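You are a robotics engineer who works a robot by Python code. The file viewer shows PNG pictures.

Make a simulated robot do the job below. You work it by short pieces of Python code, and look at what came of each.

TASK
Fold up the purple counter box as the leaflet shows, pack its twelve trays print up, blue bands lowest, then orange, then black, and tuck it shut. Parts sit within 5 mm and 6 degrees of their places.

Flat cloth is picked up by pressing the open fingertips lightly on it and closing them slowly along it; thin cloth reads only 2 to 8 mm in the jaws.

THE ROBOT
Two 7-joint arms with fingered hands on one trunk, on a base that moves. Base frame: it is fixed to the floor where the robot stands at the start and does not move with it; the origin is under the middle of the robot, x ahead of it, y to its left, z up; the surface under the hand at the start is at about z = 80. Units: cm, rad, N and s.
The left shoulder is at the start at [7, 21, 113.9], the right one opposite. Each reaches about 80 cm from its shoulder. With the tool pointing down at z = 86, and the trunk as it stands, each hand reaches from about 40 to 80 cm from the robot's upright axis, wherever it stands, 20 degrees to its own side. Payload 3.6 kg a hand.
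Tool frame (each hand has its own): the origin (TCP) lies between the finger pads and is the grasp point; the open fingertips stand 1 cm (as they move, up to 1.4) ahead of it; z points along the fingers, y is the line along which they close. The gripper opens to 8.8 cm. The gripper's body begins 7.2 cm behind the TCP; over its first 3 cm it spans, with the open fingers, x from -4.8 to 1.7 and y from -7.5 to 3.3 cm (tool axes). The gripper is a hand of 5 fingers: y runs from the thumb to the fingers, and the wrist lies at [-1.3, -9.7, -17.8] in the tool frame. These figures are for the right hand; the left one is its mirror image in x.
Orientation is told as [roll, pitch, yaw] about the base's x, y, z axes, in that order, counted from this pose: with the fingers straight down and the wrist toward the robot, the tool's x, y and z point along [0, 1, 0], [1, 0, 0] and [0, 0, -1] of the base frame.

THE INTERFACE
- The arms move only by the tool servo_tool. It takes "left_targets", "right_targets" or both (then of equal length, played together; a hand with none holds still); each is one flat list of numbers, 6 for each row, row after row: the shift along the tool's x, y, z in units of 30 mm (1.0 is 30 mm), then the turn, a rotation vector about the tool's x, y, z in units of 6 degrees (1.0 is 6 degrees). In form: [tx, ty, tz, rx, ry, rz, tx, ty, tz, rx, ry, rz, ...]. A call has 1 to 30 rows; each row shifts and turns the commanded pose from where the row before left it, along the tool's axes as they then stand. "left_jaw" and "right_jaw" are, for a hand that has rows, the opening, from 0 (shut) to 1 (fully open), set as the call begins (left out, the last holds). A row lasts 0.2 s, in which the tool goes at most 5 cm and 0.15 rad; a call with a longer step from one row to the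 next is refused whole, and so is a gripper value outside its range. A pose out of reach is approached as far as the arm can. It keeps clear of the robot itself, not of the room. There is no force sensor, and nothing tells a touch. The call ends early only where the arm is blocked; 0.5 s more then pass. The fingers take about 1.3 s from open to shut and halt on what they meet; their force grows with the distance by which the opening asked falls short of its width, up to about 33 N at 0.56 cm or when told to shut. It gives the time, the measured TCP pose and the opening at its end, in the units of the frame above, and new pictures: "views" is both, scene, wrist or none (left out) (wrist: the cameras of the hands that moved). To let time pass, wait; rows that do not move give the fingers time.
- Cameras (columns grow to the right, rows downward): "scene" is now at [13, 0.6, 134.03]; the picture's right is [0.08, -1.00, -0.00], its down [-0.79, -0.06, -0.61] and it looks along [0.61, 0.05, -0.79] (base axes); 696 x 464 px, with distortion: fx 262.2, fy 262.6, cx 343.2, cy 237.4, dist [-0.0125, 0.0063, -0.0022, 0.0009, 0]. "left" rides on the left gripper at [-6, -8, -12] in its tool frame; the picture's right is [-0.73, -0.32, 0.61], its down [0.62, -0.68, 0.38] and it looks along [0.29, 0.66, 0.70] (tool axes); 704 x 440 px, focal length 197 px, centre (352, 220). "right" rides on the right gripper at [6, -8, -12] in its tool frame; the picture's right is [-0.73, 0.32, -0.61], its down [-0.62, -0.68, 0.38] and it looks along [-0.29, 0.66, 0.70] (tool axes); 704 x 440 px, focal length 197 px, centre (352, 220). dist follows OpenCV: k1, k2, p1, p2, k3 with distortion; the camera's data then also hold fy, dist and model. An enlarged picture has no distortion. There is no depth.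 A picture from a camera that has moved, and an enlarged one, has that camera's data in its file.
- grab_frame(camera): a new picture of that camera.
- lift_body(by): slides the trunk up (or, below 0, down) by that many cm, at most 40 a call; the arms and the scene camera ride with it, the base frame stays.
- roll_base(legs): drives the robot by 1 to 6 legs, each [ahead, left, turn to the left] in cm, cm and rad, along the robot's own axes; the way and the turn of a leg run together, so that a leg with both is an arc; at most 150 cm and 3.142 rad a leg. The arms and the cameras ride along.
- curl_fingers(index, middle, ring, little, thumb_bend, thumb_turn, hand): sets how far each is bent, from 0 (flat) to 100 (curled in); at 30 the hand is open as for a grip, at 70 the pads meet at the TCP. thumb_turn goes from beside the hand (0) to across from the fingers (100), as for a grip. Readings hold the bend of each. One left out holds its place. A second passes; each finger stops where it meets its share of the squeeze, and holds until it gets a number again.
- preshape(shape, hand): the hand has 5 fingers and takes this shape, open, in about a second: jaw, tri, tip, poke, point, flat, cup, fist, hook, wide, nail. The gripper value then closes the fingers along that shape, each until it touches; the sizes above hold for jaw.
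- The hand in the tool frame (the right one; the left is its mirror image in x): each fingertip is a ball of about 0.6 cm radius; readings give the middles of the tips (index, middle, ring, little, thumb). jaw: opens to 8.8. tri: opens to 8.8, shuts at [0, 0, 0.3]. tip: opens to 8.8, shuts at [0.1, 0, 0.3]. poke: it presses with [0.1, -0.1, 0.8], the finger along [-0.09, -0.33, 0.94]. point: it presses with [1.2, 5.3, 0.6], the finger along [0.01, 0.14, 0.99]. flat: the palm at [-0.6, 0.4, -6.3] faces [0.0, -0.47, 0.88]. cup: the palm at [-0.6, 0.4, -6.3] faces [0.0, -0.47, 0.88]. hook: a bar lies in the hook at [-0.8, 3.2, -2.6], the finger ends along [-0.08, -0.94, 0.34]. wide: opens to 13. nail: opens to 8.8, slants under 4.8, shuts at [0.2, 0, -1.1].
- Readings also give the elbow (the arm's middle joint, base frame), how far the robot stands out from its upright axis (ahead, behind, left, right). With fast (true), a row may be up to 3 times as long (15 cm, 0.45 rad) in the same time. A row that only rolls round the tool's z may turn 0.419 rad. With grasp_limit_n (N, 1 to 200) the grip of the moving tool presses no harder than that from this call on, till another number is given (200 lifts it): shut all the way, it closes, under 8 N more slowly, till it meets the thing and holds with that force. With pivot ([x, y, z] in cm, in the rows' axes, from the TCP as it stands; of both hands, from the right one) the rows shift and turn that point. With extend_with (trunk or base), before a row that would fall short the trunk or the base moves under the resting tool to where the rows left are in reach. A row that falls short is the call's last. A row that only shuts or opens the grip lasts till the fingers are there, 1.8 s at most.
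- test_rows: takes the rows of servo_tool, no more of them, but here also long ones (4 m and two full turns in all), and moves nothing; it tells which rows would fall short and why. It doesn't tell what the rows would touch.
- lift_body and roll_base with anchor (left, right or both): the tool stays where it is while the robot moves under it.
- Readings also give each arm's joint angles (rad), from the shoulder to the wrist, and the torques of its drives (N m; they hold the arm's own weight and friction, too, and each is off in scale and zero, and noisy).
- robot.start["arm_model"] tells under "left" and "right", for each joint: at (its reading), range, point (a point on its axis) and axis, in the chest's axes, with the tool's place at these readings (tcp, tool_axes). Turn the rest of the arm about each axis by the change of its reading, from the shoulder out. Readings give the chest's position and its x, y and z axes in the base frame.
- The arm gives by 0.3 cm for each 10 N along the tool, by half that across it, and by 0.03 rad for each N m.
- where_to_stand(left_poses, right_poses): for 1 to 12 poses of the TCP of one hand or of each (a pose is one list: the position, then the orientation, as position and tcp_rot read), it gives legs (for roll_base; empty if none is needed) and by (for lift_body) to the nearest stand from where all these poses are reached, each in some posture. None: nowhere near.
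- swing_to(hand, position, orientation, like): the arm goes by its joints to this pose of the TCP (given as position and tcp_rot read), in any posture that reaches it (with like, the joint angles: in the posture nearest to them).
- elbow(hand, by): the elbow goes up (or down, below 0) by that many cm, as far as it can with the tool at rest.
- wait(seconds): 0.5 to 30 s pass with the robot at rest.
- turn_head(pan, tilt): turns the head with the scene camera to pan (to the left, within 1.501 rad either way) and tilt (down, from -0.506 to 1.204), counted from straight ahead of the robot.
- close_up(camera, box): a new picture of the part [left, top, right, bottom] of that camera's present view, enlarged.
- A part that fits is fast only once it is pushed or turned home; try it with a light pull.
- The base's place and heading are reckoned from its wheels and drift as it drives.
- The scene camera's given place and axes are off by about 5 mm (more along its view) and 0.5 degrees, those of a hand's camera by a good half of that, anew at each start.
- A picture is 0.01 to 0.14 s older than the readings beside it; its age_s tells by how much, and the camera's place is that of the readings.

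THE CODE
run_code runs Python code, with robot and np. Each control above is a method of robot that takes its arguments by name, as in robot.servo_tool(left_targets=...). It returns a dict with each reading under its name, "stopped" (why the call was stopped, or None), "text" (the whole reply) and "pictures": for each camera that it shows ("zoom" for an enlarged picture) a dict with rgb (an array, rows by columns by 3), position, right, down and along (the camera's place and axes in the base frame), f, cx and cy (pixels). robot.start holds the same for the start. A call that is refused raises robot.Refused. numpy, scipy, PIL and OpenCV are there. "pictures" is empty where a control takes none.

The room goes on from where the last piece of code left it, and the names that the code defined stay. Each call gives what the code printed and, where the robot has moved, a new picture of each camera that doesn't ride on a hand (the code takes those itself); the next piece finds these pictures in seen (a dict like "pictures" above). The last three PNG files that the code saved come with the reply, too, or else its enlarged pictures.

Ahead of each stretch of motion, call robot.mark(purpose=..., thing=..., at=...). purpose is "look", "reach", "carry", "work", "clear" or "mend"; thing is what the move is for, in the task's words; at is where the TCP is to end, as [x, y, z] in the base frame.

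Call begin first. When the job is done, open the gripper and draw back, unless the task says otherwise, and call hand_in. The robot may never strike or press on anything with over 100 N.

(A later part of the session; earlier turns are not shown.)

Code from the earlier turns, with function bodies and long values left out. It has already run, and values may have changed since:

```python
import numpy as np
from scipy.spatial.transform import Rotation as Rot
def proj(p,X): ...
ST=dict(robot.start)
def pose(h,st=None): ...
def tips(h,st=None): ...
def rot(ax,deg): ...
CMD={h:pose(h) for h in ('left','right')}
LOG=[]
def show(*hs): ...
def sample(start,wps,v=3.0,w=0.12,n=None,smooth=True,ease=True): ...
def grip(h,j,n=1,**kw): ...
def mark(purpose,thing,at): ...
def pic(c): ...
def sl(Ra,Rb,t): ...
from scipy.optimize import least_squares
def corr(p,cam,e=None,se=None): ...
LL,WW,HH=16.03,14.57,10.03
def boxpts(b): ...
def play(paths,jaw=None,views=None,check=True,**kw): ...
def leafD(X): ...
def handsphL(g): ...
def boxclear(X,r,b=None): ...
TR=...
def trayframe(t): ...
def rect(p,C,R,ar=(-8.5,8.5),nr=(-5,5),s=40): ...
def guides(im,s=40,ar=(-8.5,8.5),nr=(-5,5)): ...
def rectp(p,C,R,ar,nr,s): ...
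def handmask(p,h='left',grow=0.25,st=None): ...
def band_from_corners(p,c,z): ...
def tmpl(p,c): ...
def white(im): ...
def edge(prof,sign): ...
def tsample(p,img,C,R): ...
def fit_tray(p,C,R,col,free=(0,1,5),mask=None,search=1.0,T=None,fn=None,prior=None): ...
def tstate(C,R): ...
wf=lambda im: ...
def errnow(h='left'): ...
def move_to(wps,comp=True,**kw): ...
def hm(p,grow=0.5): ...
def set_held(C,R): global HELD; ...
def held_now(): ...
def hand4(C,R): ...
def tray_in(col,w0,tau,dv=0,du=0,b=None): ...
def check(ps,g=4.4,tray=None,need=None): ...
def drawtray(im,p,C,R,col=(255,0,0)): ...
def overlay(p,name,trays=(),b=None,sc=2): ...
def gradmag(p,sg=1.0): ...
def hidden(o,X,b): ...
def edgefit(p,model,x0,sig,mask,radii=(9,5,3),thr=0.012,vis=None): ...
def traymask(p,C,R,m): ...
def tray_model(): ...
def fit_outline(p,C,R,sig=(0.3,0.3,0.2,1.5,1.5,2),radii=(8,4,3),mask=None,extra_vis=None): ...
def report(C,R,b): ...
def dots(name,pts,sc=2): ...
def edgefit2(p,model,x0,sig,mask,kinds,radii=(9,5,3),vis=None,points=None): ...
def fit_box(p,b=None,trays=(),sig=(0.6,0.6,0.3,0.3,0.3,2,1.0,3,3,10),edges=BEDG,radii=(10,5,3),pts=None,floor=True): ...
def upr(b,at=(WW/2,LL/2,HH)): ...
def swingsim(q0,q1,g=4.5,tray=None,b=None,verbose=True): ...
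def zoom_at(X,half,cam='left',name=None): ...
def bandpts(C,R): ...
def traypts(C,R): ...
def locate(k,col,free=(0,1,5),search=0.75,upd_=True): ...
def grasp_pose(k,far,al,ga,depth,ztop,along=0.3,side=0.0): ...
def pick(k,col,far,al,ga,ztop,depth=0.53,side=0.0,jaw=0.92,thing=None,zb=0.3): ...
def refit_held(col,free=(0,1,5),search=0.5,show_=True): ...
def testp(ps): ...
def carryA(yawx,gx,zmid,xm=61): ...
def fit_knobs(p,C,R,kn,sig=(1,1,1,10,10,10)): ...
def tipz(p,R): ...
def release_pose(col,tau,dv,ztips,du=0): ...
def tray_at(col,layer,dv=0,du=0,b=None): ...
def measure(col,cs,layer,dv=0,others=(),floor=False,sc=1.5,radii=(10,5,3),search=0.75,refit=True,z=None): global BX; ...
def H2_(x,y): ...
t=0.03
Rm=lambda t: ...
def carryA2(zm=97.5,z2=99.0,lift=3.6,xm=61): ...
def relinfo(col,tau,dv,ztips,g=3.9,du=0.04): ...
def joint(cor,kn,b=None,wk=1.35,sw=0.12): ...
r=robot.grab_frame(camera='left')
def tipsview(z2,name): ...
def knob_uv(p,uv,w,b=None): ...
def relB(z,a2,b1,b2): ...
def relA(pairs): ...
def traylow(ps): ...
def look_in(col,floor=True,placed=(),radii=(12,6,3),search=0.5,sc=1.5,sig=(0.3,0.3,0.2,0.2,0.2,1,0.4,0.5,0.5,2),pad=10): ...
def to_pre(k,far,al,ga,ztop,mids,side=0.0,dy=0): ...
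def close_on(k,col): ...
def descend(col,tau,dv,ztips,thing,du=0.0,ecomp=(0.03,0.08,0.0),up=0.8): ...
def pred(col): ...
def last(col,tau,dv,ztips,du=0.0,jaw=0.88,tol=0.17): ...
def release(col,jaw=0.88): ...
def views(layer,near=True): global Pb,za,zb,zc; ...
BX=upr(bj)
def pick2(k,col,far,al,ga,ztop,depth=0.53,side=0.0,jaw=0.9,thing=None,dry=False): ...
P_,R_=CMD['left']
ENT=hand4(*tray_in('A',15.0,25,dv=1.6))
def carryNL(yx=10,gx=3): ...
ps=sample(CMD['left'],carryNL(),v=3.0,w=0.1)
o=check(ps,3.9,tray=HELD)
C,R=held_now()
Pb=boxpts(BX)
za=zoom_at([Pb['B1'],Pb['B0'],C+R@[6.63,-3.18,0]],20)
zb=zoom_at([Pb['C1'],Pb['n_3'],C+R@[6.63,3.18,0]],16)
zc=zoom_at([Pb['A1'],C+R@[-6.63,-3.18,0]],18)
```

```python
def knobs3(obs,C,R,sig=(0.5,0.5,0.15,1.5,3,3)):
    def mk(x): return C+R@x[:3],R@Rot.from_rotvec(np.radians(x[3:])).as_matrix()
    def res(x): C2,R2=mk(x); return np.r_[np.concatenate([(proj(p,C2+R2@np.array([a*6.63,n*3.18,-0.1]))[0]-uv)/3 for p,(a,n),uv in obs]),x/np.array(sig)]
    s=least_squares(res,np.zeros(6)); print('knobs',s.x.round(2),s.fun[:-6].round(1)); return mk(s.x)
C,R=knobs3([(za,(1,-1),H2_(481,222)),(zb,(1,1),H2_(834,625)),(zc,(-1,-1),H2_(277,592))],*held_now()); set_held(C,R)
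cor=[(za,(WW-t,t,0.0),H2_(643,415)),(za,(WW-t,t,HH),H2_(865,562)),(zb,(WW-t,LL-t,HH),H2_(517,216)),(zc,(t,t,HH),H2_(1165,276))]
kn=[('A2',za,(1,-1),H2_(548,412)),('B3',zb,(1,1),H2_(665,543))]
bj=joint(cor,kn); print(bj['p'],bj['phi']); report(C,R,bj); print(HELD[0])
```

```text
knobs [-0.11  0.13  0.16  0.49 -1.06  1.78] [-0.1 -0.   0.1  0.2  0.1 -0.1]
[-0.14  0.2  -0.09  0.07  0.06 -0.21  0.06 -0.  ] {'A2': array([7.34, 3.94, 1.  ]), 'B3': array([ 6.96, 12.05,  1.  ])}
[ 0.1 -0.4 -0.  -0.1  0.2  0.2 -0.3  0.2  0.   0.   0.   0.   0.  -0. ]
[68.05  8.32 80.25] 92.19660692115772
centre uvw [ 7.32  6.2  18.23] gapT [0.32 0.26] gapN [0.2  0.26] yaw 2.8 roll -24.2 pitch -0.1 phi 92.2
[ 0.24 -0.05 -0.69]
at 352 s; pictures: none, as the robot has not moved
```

```python
BX=upr(bj); BX['l']=-41
descend('A',24.5,0.1,86.08,'second orange tray',ecomp=(0.03,0.05,0))
C,R=held_now(); Pb=boxpts(BX); report(C,R,BX)
def heldviews(near):
    global za,zb,zc,Pb
    C,R=held_now(); Pb=boxpts(BX)
    if near: za=zoom_at([Pb['D1'],Pb['D0'],C+R@[-6.63,3.18,0]],20); zb=zoom_at([Pb['A1'],C+R@[-6.63,-3.18,0]],16); zc=zoom_at([Pb['C1'],C+R@[6.63,3.18,0]],18)
    else: za=zoom_at([Pb['B1'],Pb['B0'],C+R@[6.63,-3.18,0]],20); zb=zoom_at([Pb['C1'],C+R@[6.63,3.18,0]],16); zc=zoom_at([Pb['A1'],C+R@[-6.63,-3.18,0]],18)
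    for z_,n_ in ((za,'a.png'),(zb,'b.png'),(zc,'c.png')): overlay(z_,n_,[(C,R)],BX,sc=2)
heldviews(False)
```

```text
tau 24.5 dv 0.1 TCP [63.79 15.94 88.21] pivot v,w [7.15 5.87] ->centre v 4.15 tips v [8.1  8.12 1.25] {'Kw': (0.65, 'th'), 'l': (0.73, 'th')}
rows 6 {'T': (0.1, 'tray', 5), 'N': (0.3, 'tray', 3), 'Kw': (0.9, 'th', 5), 'w': (0.2, 'tray', 5), 'n': (0.3, 'tray', 2), 'l': (0.9, 'th', 5)} arm: m 0.28 clr 18.2 err 0.0 [ 1.11  1.97 -1.93  1.64 -1.29  0.93  0.43] [ 45.  24. 129.]
every row is in reach
left p [63.58 15.87 88.91] z [ 0.46 -0.06 -0.89] y [-0.88  0.08 -0.46] err [-0.03 -0.02 -0.1 ] 0.0deg gap 6.59 q [ 1.11  1.97 -1.94  1.64 -1.28  0.92  0.43]
centre uvw [7.18 5.31 9.29] gapT [0.12 0.19] gapN [0.4  0.33] yaw 1.5 roll -24.6 pitch 0.1 phi 92.2
at 354 s; pictures: scene, a.png, b.png, c.png
```

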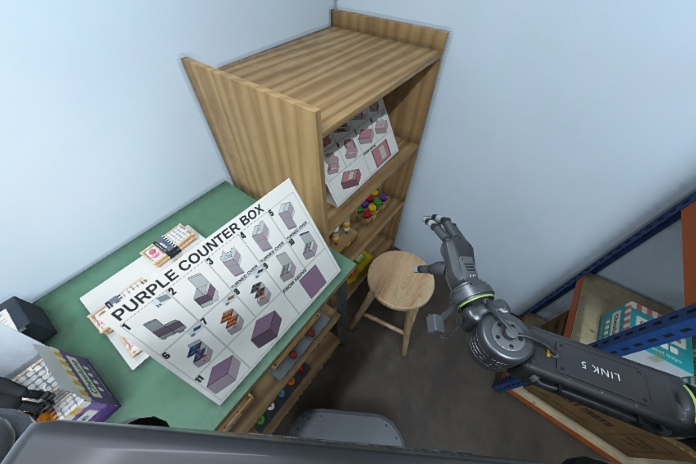

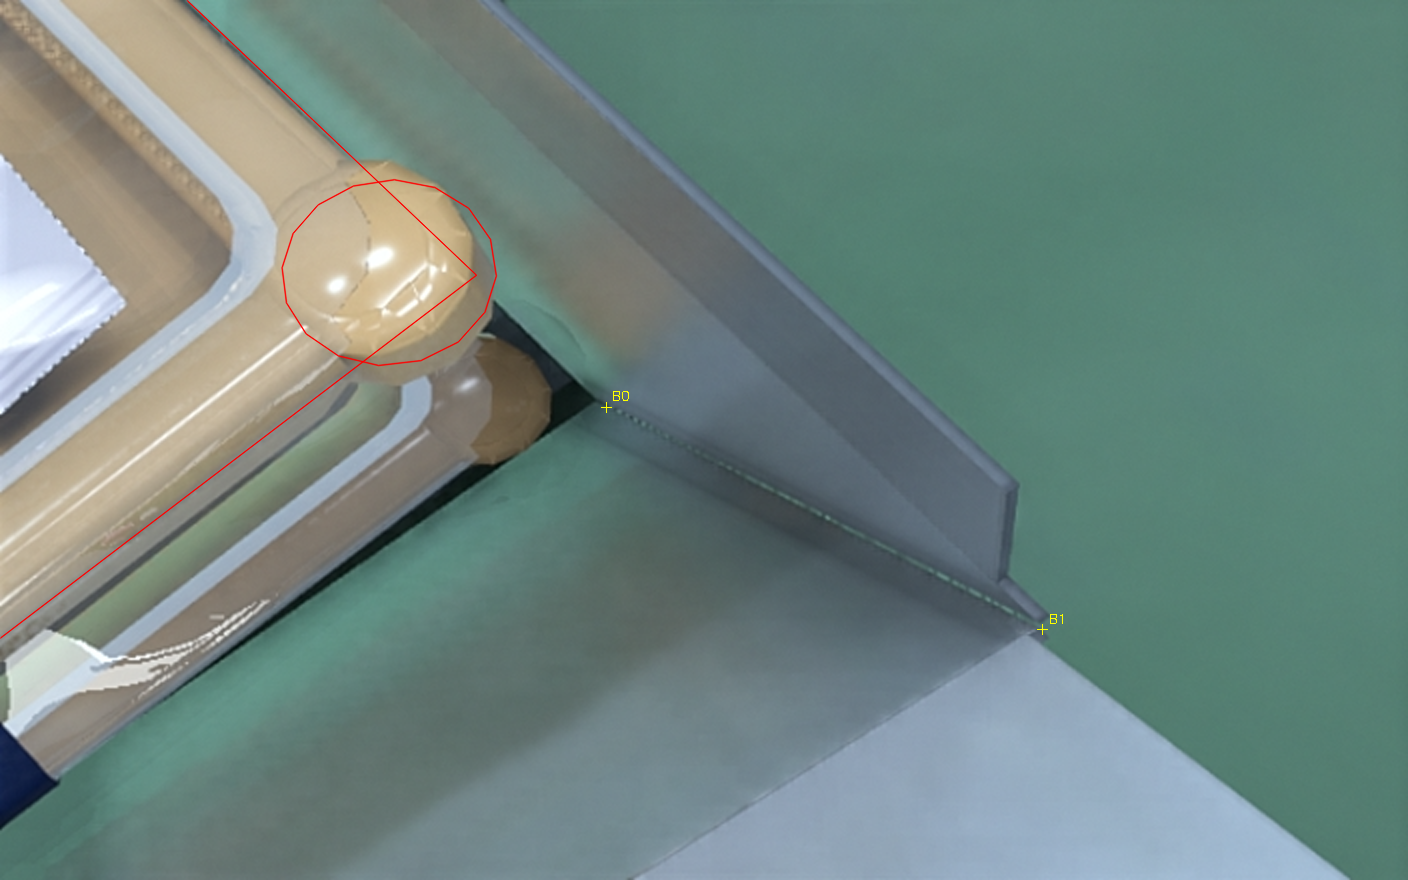

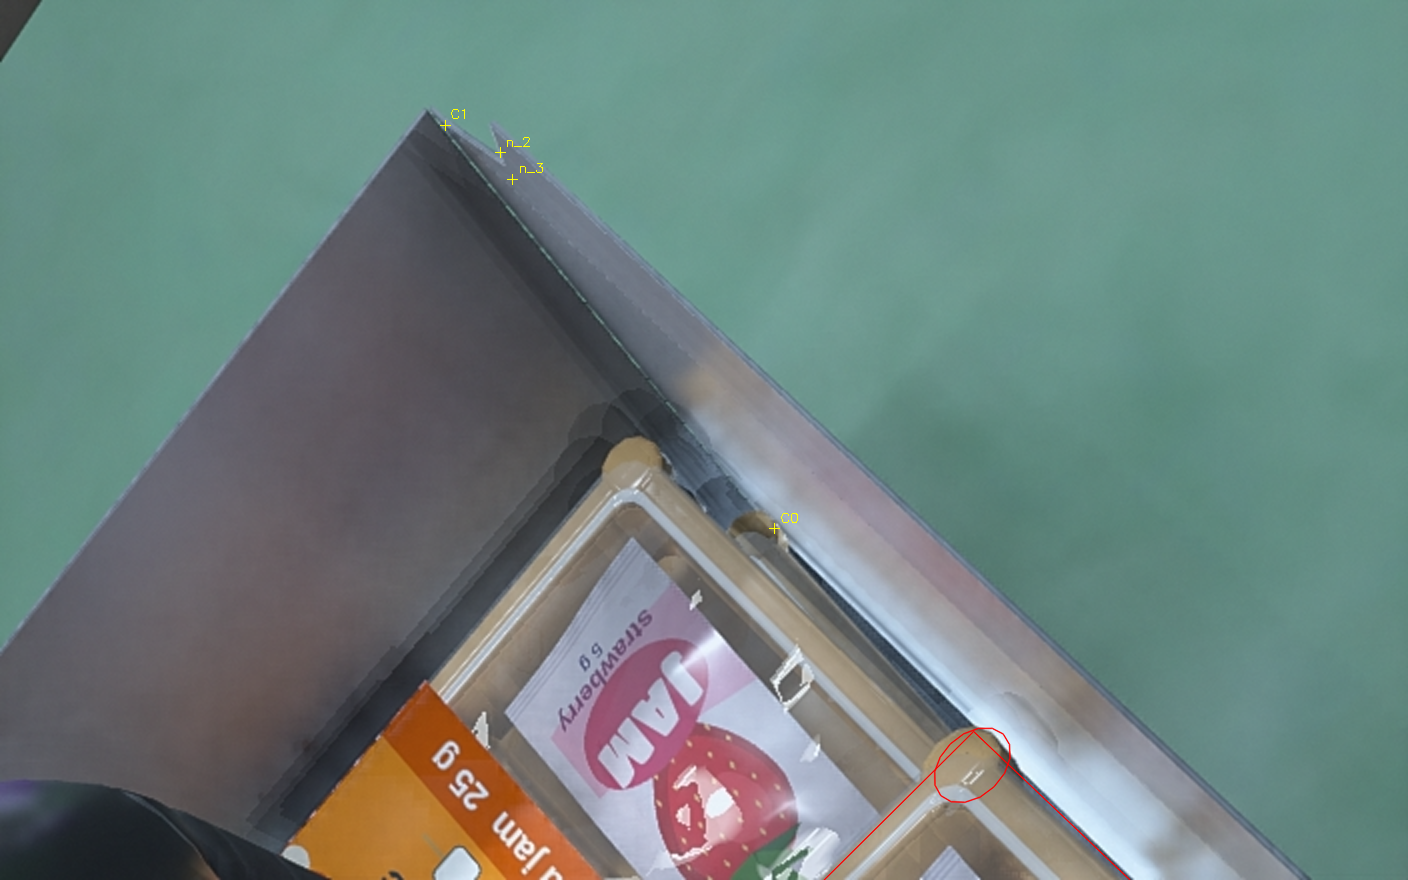

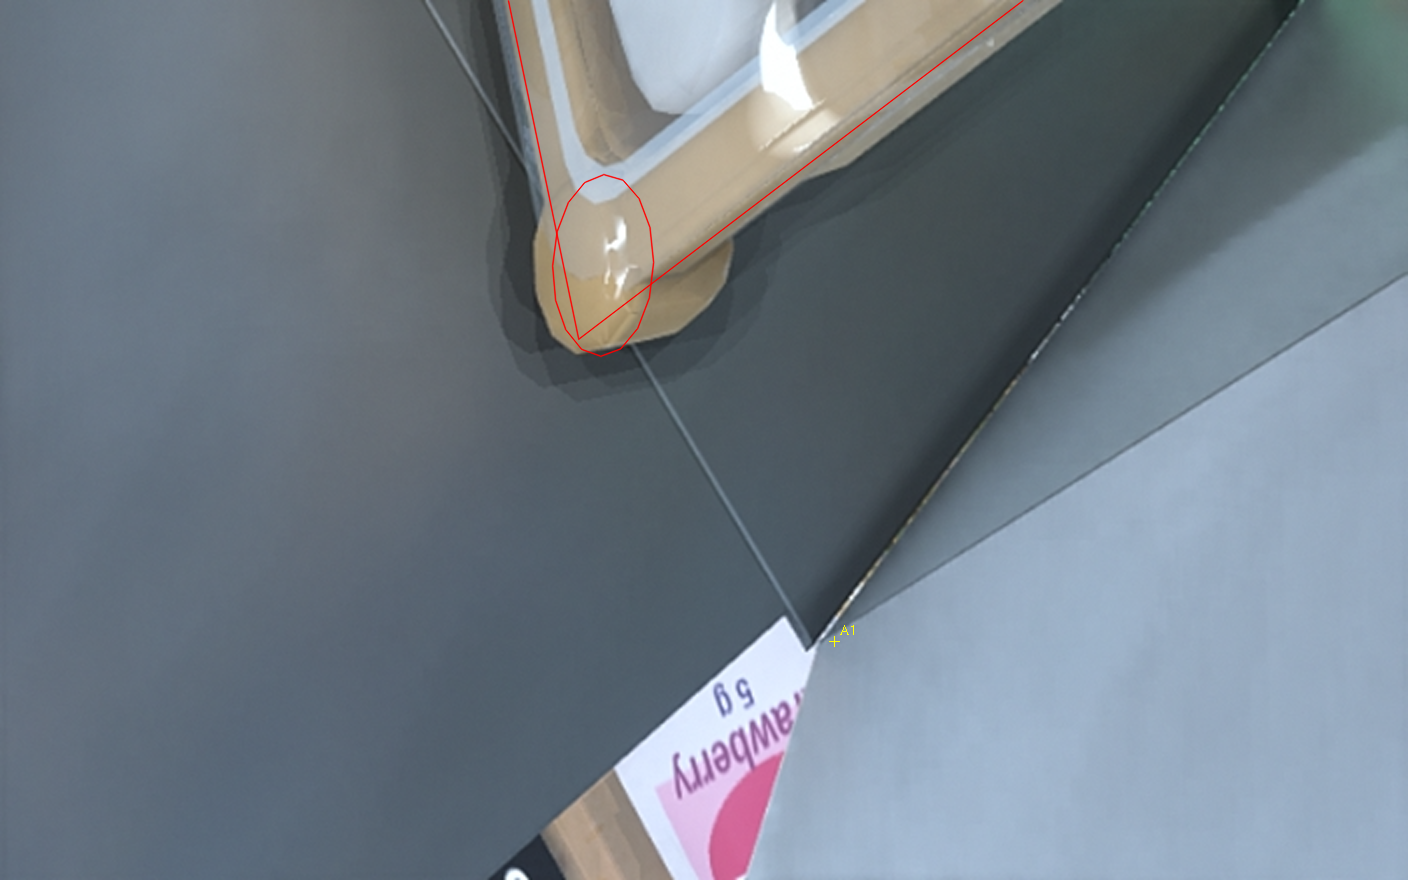

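```python
C,R=knobs3([(za,(1,-1),H2_(374,254)),(zb,(1,1),H2_(962,765)),(zc,(-1,-1),H2_(590,268))],*held_now()); set_held(C,R)
cor=[(za,(WW-t,t,0.0),H2_(598,399)),(za,(WW-t,t,HH),H2_(1038,625)),(zb,(WW-t,LL-t,HH),H2_(428,112)),(zc,(t,t,HH),H2_(815,645))]
kn=[('A2',za,(1,-1),H2_(487,400)),('B3',zb,(1,1),H2_(633,465))]
bj=joint(cor,kn); print(bj['p'],bj['phi']); report(C,R,bj); BX=upr(bj); BX['l']=-41
if last('A',24.5,0.08,86.08,du=0.03): views(2,near=False)
```

```text
knobs [-0.01  0.05  0.07  0.22  0.78  0.59] [-0.1  0.   0.3  0.   0.1  0. ]
[-0.06  0.02  0.19  0.07  0.18 -0.02  0.11  0.  ] {'A2': array([7.33, 3.94, 1.  ]), 'B3': array([ 6.97, 12.09,  1.  ])}
[ 0.1 -0.2 -0.   0.   0.1  0.1 -0.1  0.1 -0.  -0.  -0.  -0.   0.  -0. ]
[67.98  8.34 80.42] 92.30217270500765
centre uvw [7.16 5.34 9.14] gapT [0.12 0.14] gapN [0.4  0.38] yaw 1.8 roll -24.5 pitch -0.9 phi 92.3
tau 24.5 dv 0.08 TCP [63.85 15.99 88.21] pivot v,w [7.13 5.71] ->centre v 4.13 tips v [8.   8.02 1.16] {'Kw': (0.56, 'th'), 'l': (0.72, 'th')}
pivot w 5.44 -> v 4.10 u 7.35 yaw 1.8 tips z [85.99 86.04 86.31 89.7 ] v [8.01 8.03 1.17]
err u 0.03 v 0.01
[35.0, 35.0, 35.0, 36.0, 36.0, 98.0] [[8.0, 8.38, 5.31], [6.59, 8.46, 5.28], [5.22, 8.77, 5.51], [7.19, 0.75, 9.51]]
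at 356 s; pictures: scene, a.png, b.png, c.png
```

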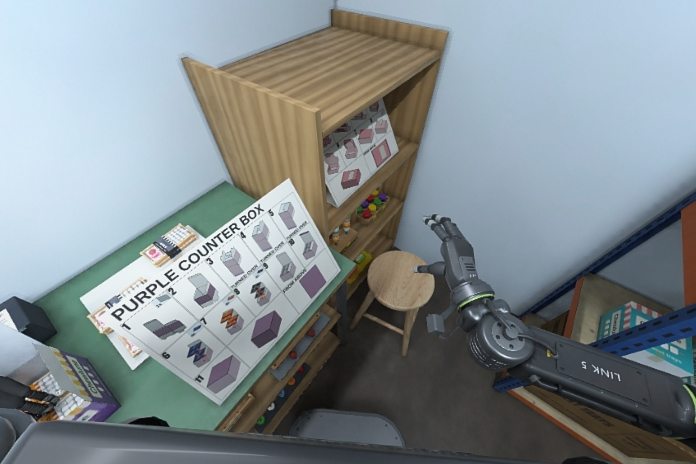

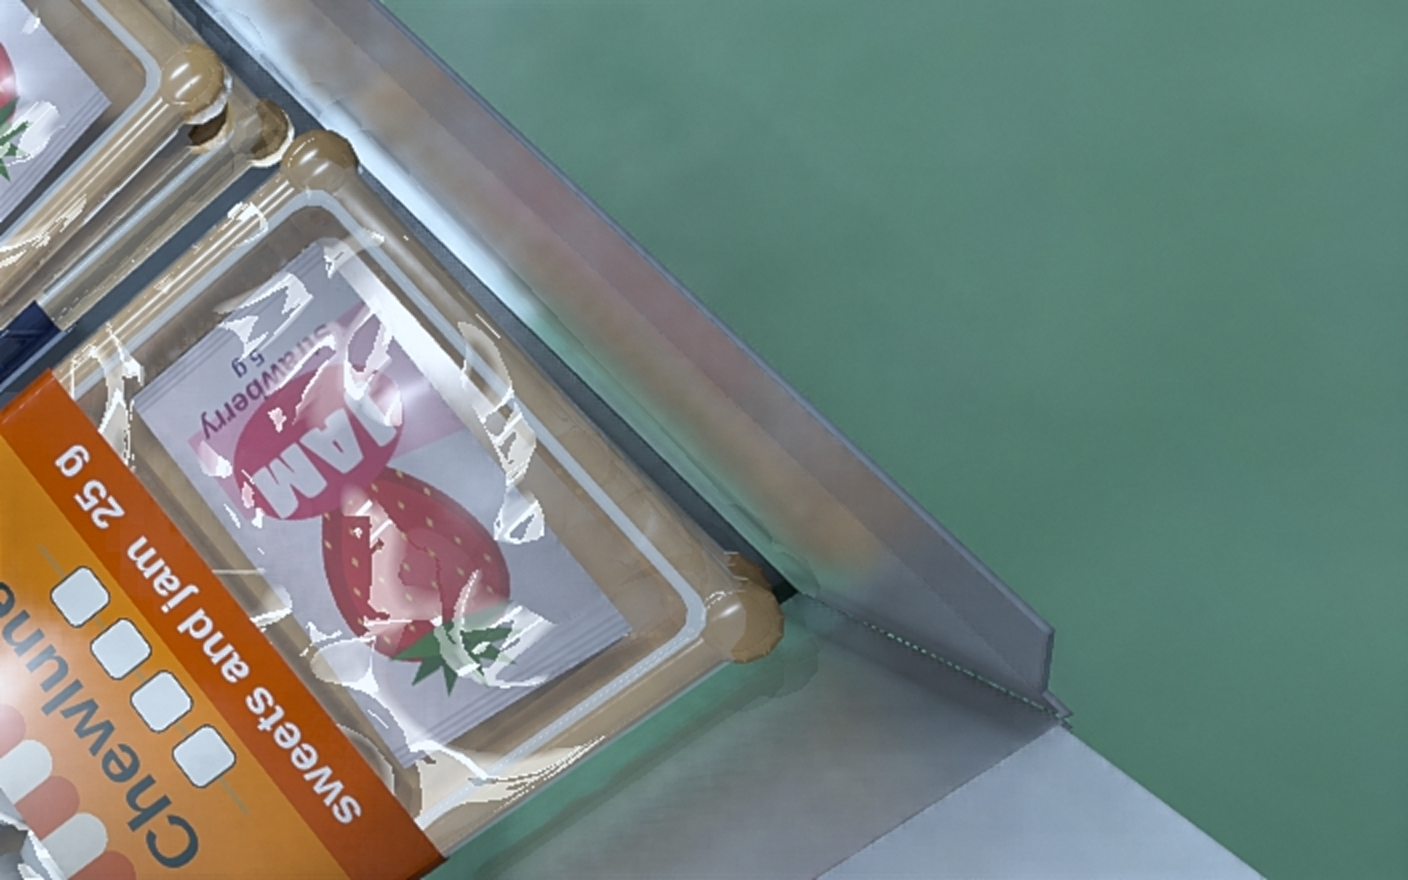

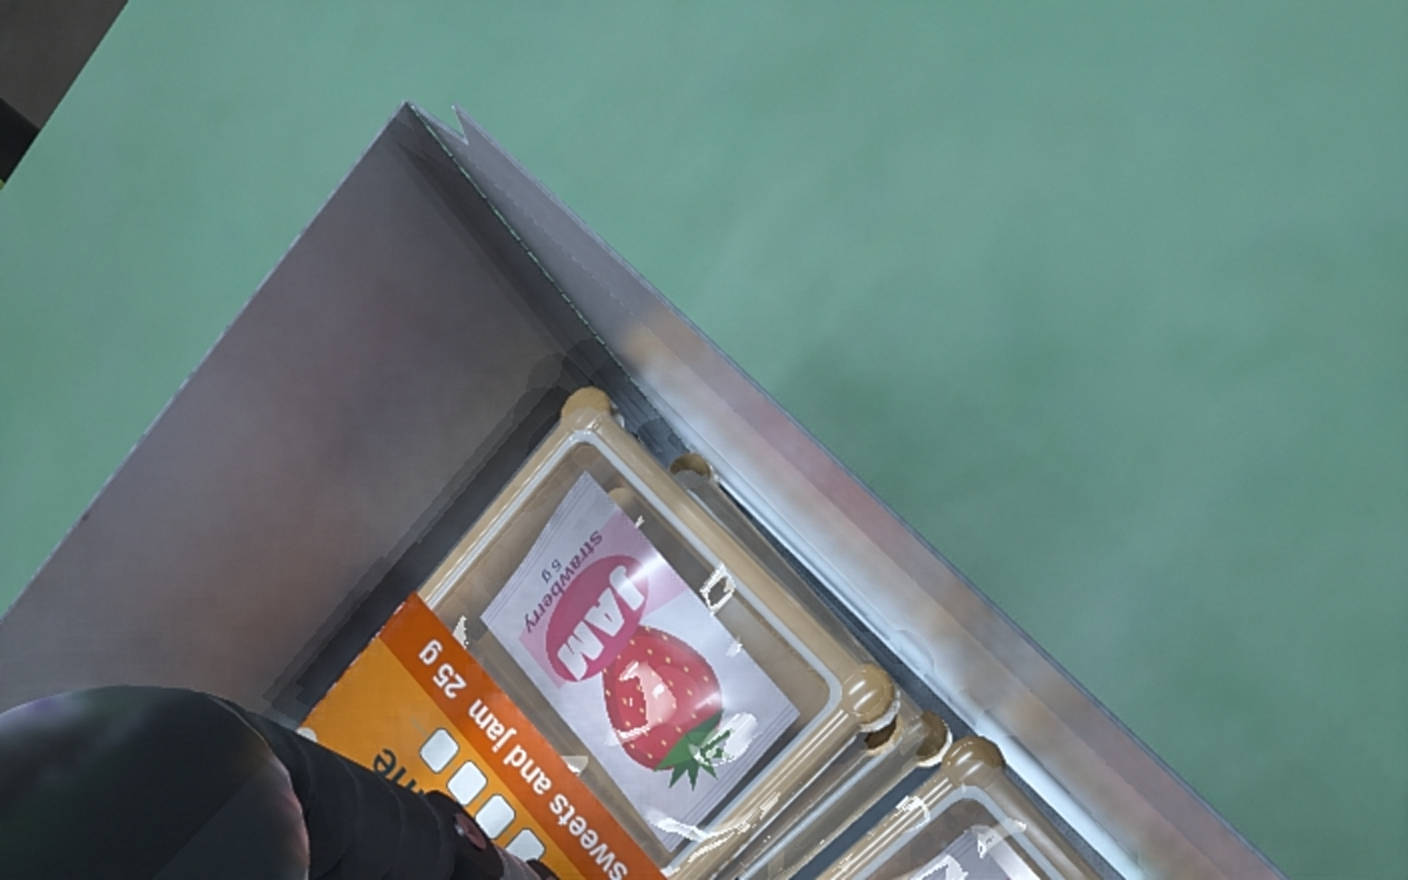

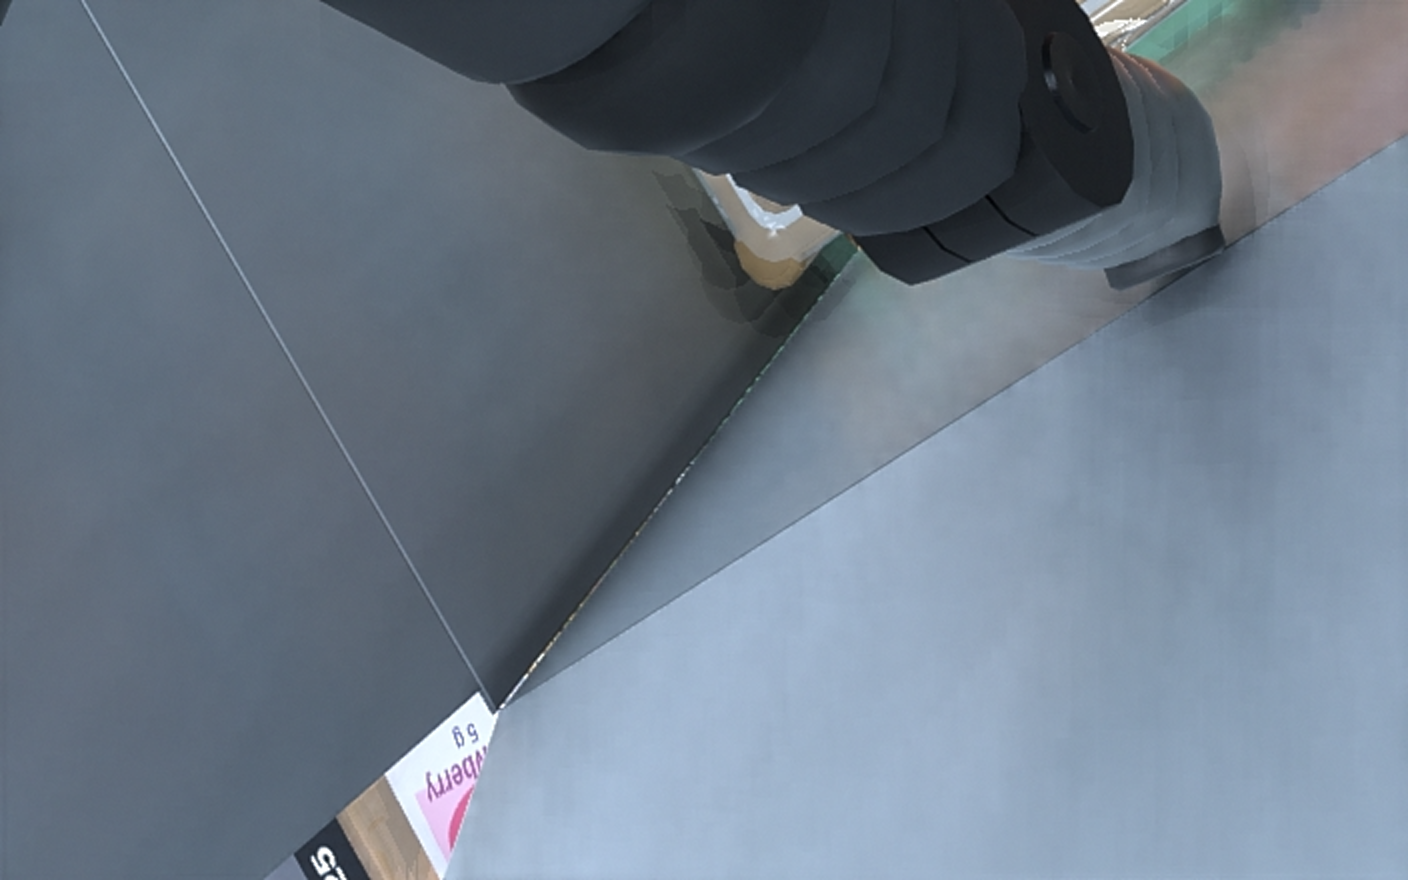

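```python
cor=[(za,(WW-t,t,0.0),H2_(799,592)),(za,(WW-t,t,HH),H2_(1063,718)),(zb,(WW-t,LL-t,HH),H2_(408,105)),(zc,(t,t,HH),H2_(499,709))]
kn=[('A3',za,(1,-1),H2_(741,623)),('A3',za,(1,1),H2_(320,161)),('A3',zc,(-1,-1),H2_(772,258)),('B3',zb,(1,1),H2_(586,411)),('B3',za,(1,-1),H2_(192,77)),('B1',za,(1,-1),H2_(258,126))]
bj=joint(cor,kn); print(bj['p'],bj['phi'])
```

```text
[-0.02 -0.01 -0.15  0.07  0.14 -0.04 -0.02  0.03] {'A3': array([7.21, 3.99, 0.  ]), 'B1': array([ 7.32, 11.94,  1.  ]), 'B3': array([ 7.03, 11.92,  2.01])}
[ 0.1 -0.4 -0.   0.2 -0.  -0.  -0.   0.   0.4 -1.   0.1  0.9 -0.5  0.1  0.7  0.3 -0.5 -0.2 -0.   0.  -0.7 -0.   0.7]
[67.98  8.32 80.27] 92.28268276491902
at 356 s; pictures: none, as the robot has not moved
```

```python
BX=upr(bj); BX['l']=-41
TR['orNL'][2]=82.42
Pg,Rg,d=grasp_pose('orNL',True,-2,1.5,0.55,82.12); Rp=Rg@rot([1,0,0],7); Ppre=Pg+[0,0,6.3]; p,R=CMD['left']
Rm=lambda t:rot([0,0,1],10*t)@R@rot([1,0,0],3*t)
wps=[(p+[-0.5,0,2.0],R),(p+[-1.3,-0.3,6],R),(np.array([61.8,13.5,97.2]),Rm(0.25)),(np.array([61.5,6,98.4]),Rm(0.6)),(np.array([61.2,-1.5,96.3]),sl(Rp,Rm(1),0.85)),(Ppre+[0,0.3,3.2],sl(Rp,Rm(1),0.4)),(Ppre,Rp)]
ps=sample(CMD['left'],wps,v=3.4,w=0.11); o=check(ps,4.5,need={'*':0.35}); print(testp(ps),[round(float(x['m']),2) for x in o])
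mark('reach','third orange tray',Ppre); play({'left':ps}); show('left')
zz,C2,R2=locate('orNL','orange')
z=zoom_at(np.vstack([traypts(*trayframe(TR['orNL'])),tips('left')]),15); overlay(z,'a.png',[trayframe(TR['orNL'])],sc=1.5)
```

```text
rows 12 {'Kw': (1.3, 'th', 0), 'w': (1.0, 'idx', 4), 'l': (1.3, 'th', 0)} arm: m 0.11 clr 9.5 err 0.0 [ 0.97  1.48 -1.55  1.47 -1.13  1.3   0.76] [ 53.  13. 123.]
every row is in reach [0.46, 0.38, 0.31, 0.28, 0.26, 0.23, 0.21, 0.21, 0.19, 0.18, 0.14, 0.11]
left p [60.78 -5.07 88.17] z [ 0.14 -0.05 -0.99] y [-0.99  0.08 -0.14] err [-0.04 -0.03 -0.03] 0.3deg gap 7.77 q [ 0.92  1.49 -1.49  1.48 -1.13  1.31  0.75]
orNL [60.85, -5.41, 82.42, -5.24] ncc 0.91 seen 1.00
at 359 s; pictures: scene, a.png
```

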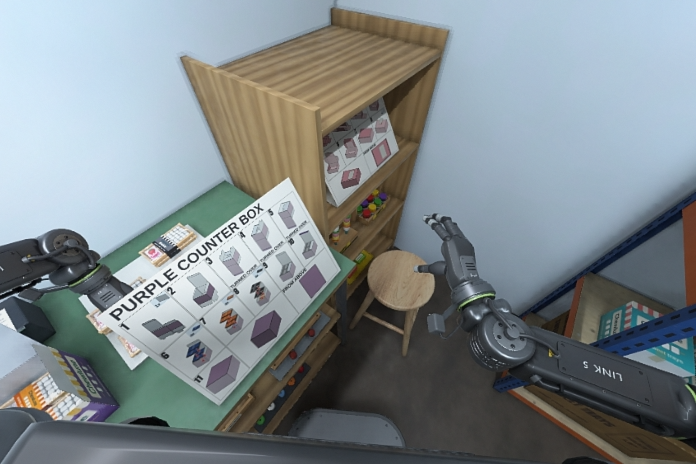

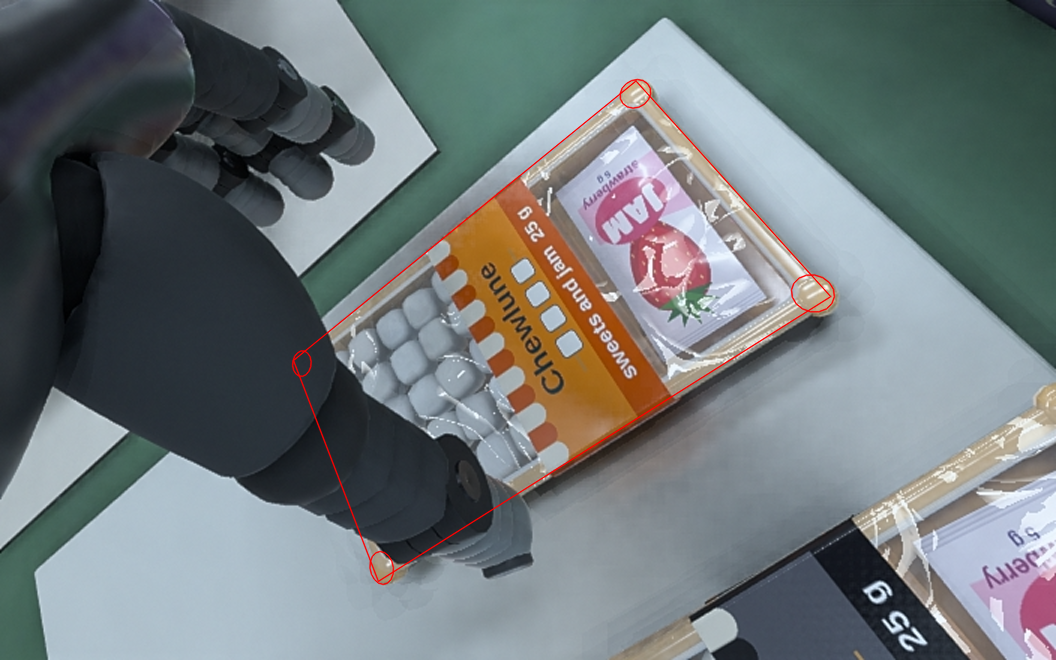

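```python
pick2('orNL','orange',True,-2,1.5,82.12,depth=0.58,side=-0.05,thing='third orange tray')
```

```text
rows 5 {} arm: m 0.05 clr 7.4 err 0.0 [ 0.84  1.27 -1.53  1.13 -1.03  1.37  0.54] [ 53.   9. 118.]
[ 0.72  0.63  0.3  -0.86  0.38] [(0.1, 0.0), (0.09, 0.0), (0.08, 0.0), (0.06, 0.0), (0.05, 0.0)] every row is in reach
off [-0.17 -0.07  0.01] depths [ 0.81  0.64  0.29 -1.18  0.38]
gap 6.93 band [ 0.44 -0.27] -0.05 0.78
[[-0.51, 4.15, 0.44], [0.98, 3.49, 0.35], [2.28, 3.45, -0.08], [0.04, -4.48, 0.16]] [ 0.25  0.12 -0.57]
at 362 s; pictures: scene, a.png
```

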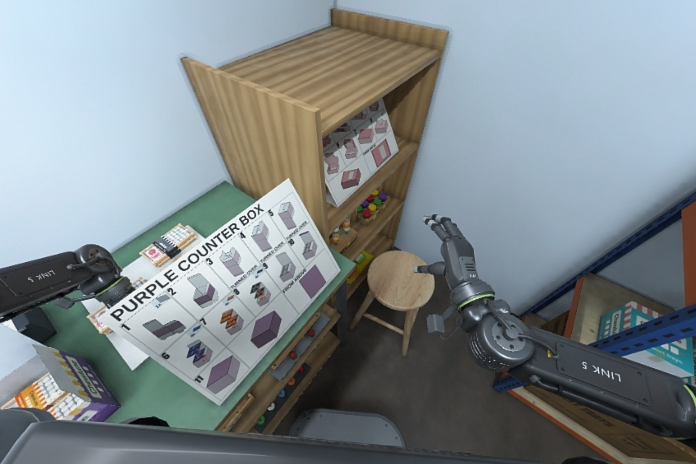

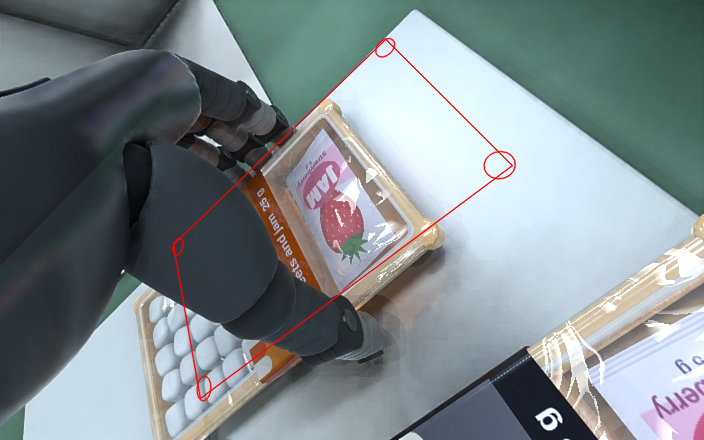

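```python
show('left'); print(ST['left_bend'],np.array(ST['left_fingertips']),tips('left').round(2), ST['left_elbow'])
p=corr(pic('left'),'left'); overlay(p,'b.png',sc=2)
z=zoom_at(np.vstack([traypts(*trayframe([60.85,-8.4,82.42,-5])),tips('left')]),15); tipsview(z,'a.png')
```

```text
left p [60.79 -5.17 81.85] z [ 0.03 -0.04 -1.  ] y [-0.99  0.11 -0.03] err [-0.19 -0.08 -0.02] 0.1deg gap 6.93 q [ 0.88  1.27 -1.6   1.14 -1.    1.34  0.53]
[37.0, 43.0, 44.0, 49.0, 37.0, 98.0] [[-0.51  4.15  0.44]
 [ 0.98  3.49  0.35]
 [ 2.28  3.45 -0.08]
 [ 3.6   3.11 -0.97]
 [ 0.04 -4.48  0.16]] [[56.74 -4.2  81.27]
 [57.22 -5.76 81.43]
 [57.1  -7.04 81.9 ]
 [57.26 -8.35 82.84]
 [65.24 -5.73 81.83]] [53.23, 8.72, 118.67]
at 362 s; pictures: b.png, a.png
```

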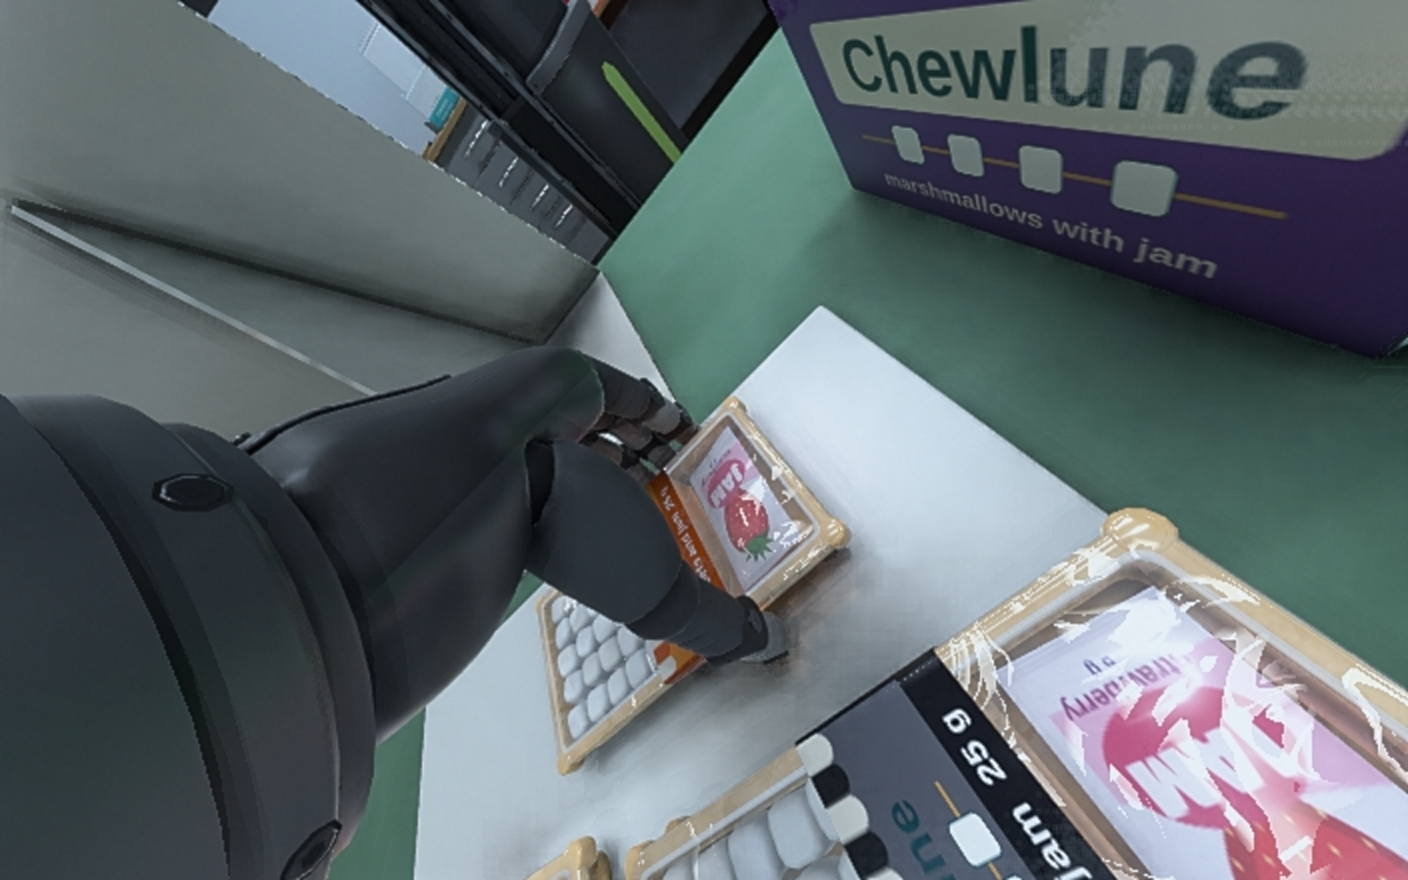

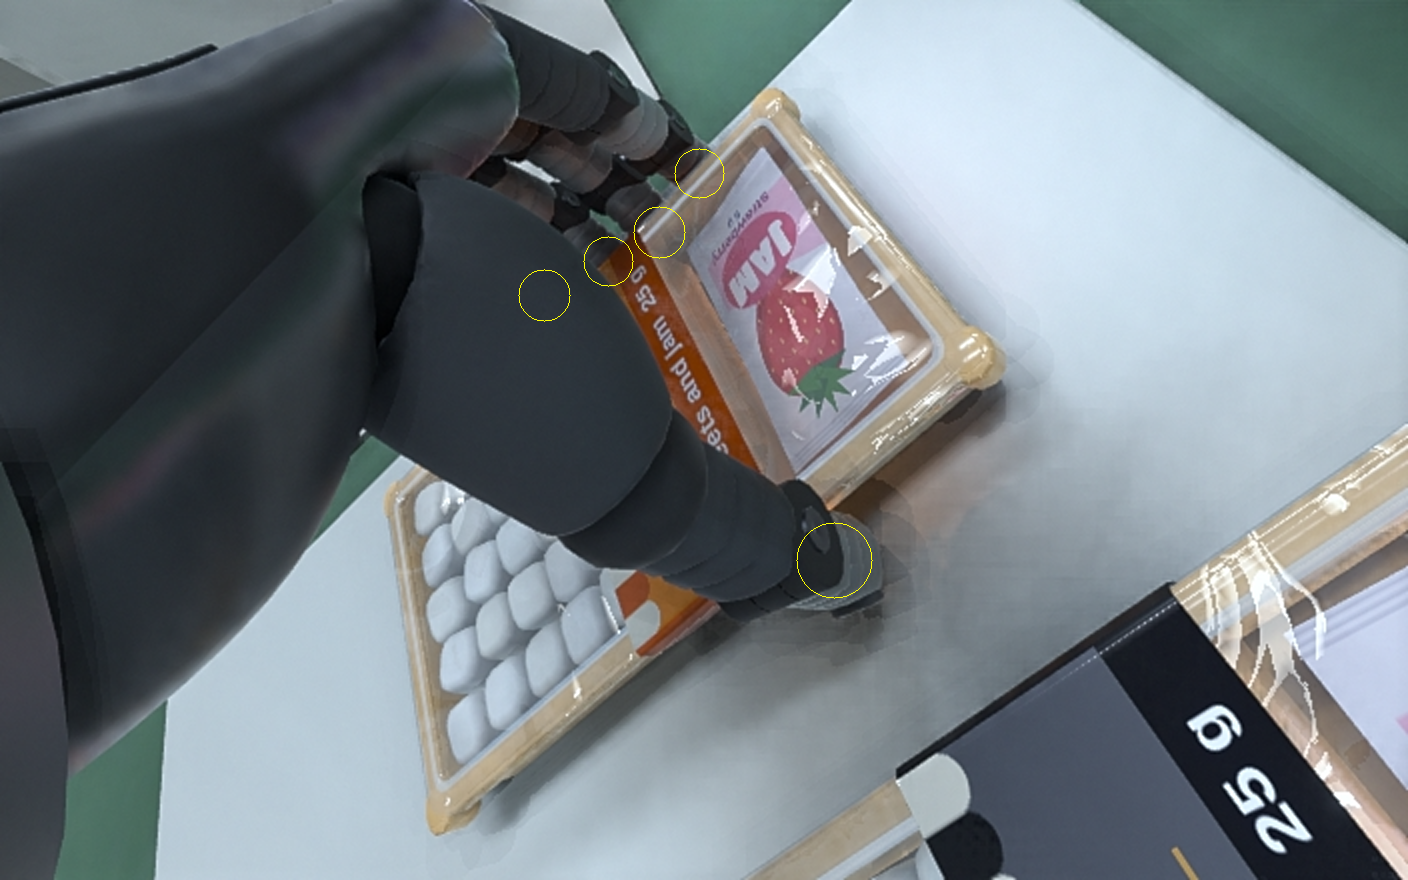

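```python
C0_,R0_=trayframe([60.85,-8.2,82.42,-12])
C,R=knobs3([(z,(1,1),H2_(773,108)),(z,(1,-1),H2_(970,353)),(z,(-1,-1),H2_(445,806)),(z,(-1,1),H2_(402,495))],C0_,R0_,sig=(3,3,1,10,10,20))
print(C,tstate(C,R),R.round(3)); p,Rh=pose('left'); print(Rh.T@(C-p)); print((tips('left')-C)@R)
overlay(z,'a.png',[(C,R)],sc=1.5)
print([ (c,round(st.get('time',0),1)) for c,p_,st in LOG[-3:]]); print(r.keys() if isinstance(r,dict) else '')
```

```text
knobs [-0.11 -0.34  0.13 -0.48 -0.28 10.54] [ 0.2 -0.3 -0.   0.1 -0.1 -0.4 -0.   0.7]
[61.16 -8.38 82.55] [61.16, -8.38, 82.55, -1.46] [[ 0.03 -1.   -0.01]
 [ 1.    0.03 -0.  ]
 [ 0.   -0.01  1.  ]]
[ 3.16 -0.75 -0.58]
[[ 4.05  4.53 -1.26]
 [ 2.51  4.01 -1.1 ]
 [ 1.23  4.09 -0.62]
 [-0.08  3.89  0.32]
 [ 2.75 -4.01 -0.77]]
[('left', 261.1), ('left', 280.1), ('left', 361.8)]
dict_keys(['stopped', 'text', 'taken', 'pictures'])
at 362 s; pictures: a.png
```

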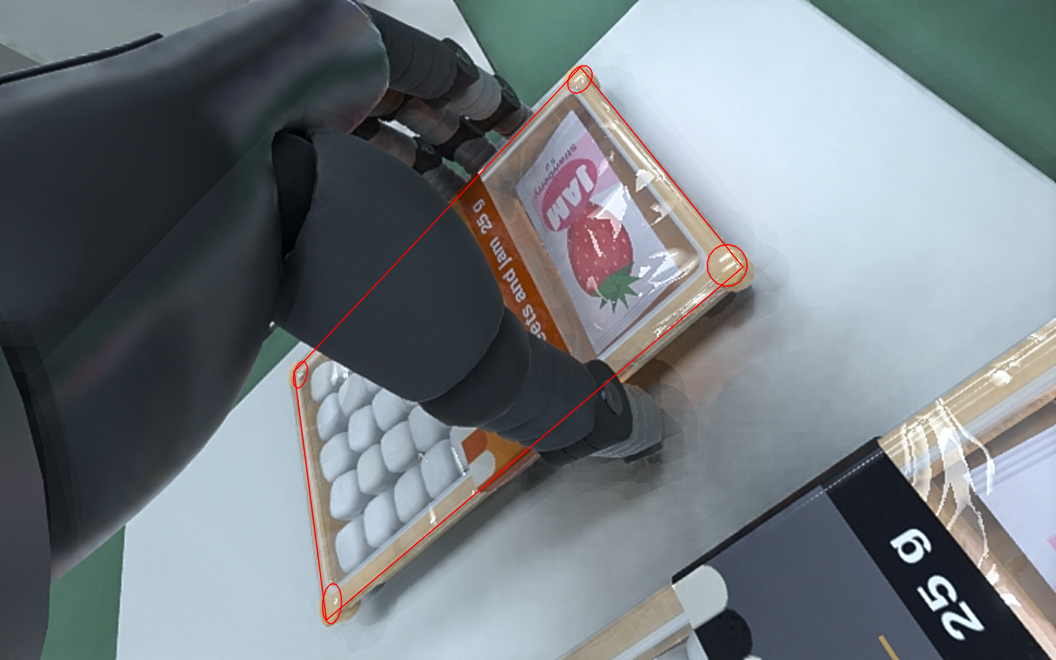

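```python
TR['orNL']=[61.12,-8.35,82.42,-1.6]
P,Rg,d=grasp_pose('orNL',True,-2,2.0,0.55,82.12,side=-0.15); print(P,d)
e,E=errnow(); p,R=CMD['left']
ps=[(p+[0.3,0,0.1],sl(R,Rg,0.4))]+sample((p+[0.3,0,0.1],sl(R,Rg,0.4)),[(P-e*[0.5,0.5,0],Rg)],n=3)
o=check(ps,4.7); print([(round(float(x['m']),2),round(float(x['err']),1)) for x in o],testp(ps))
mark('mend','third orange tray',P)
grip('left',0.96); print(np.array(ST['left_fingertips']))
play({'left':ps}); show('left'); print('depths',(82.12-tips('left')[:,2]).round(2))
zz,C2,R2=locate('orNL','orange'); C,R=trayframe(TR['orNL']); print(((tips('left')-C)@R).round(2))
z=zoom_at(np.vstack([traypts(C,R),tips('left')]),15); overlay(z,'a.png',[(C,R)],sc=1.5)
```

```text
[61.29 -8.06 81.92] [ 0.72  0.62  0.29 -0.87  0.31]
rows 4 {} arm: m 0.06 clr 6.5 err 0.0 [ 0.91  1.2  -1.59  1.06 -0.99  1.36  0.59] [ 53.   6. 118.]
[(0.06, 0.0), (0.06, 0.0), (0.06, 0.0), (0.06, 0.0)] every row is in reach
[[-0.47  4.57  0.28]
 [ 0.86  4.88  0.29]
 [ 2.28  4.92  0.05]
 [ 3.59  4.75 -1.47]
 [-0.05 -4.76  0.15]]
left p [61.32 -8.03 81.97] z [ 0.03 -0.04 -1.  ] y [-1.    0.06 -0.03] err [-0.06 -0.01  0.05] 0.4deg gap 7.98 q [ 0.9   1.22 -1.58  1.08 -0.99  1.35  0.59]
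depths [ 0.59  0.56  0.27 -1.3   0.15]
orNL [60.95, -8.43, 82.42, -0.96] ncc 0.90 seen 0.72
[[ 1.06  4.17 -0.89]
 [-0.25  4.54 -0.86]
 [-1.66  4.65 -0.57]
 [-2.92  4.58  1.  ]
 [ 0.25 -5.12 -0.45]]
at 365 s; pictures: scene, a.png
```

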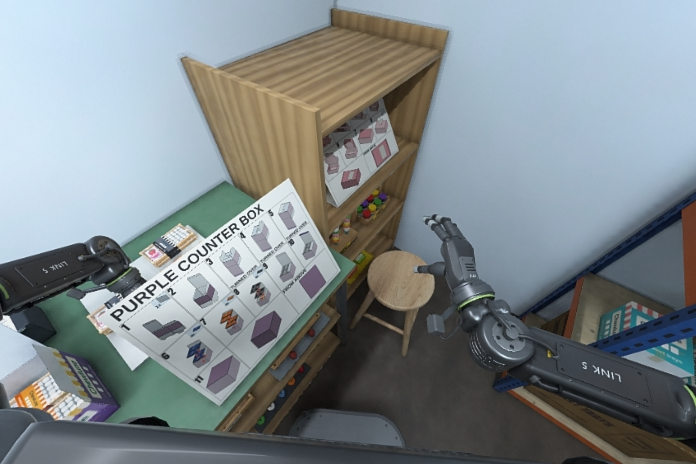

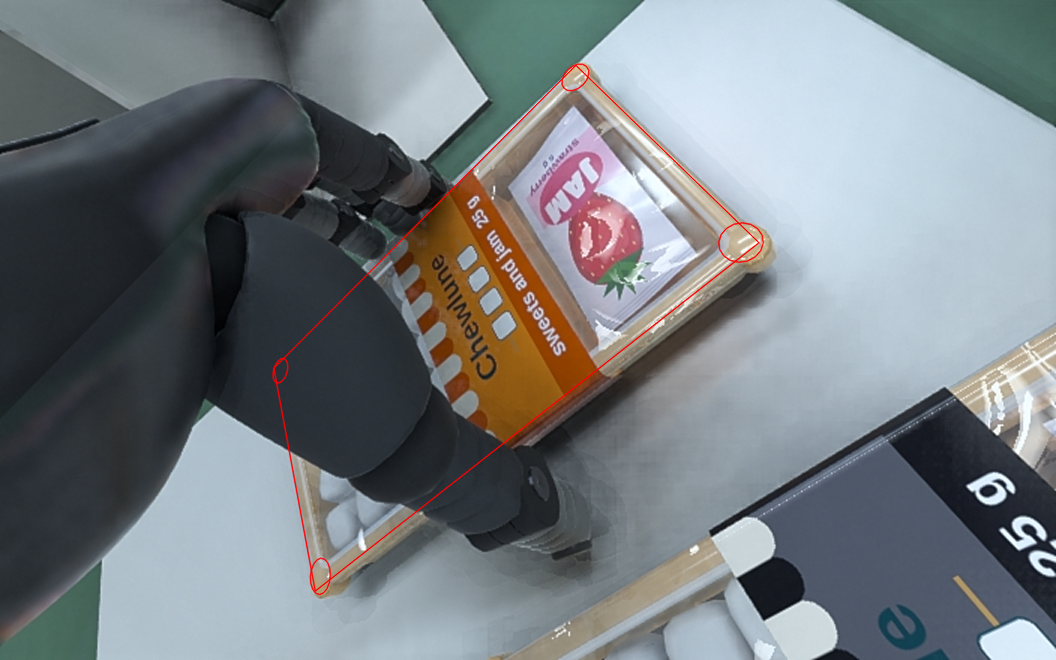

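```python
p,R=CMD['left']; play({'left':[(p+[-0.18,0,-0.17],R)]}); print('depths',(82.12-tips('left')[:,2]).round(2))
close_on('orNL','orange'); print(np.array(ST['left_fingertips'])[[0,1,2,4]].round(2).tolist(), HELD[0].round(2))
```

```text
depths [ 0.78  0.76  0.46 -1.11  0.36]
gap 7.1 band [-0.16 -0.12] 0.91 0.62
[[-0.46, 4.37, 0.46], [0.94, 3.75, 0.24], [2.27, 3.63, 0.05], [-0.07, -4.27, 0.21]] [ 0.59 -0.   -0.65]
at 367 s; pictures: scene, a.png
```

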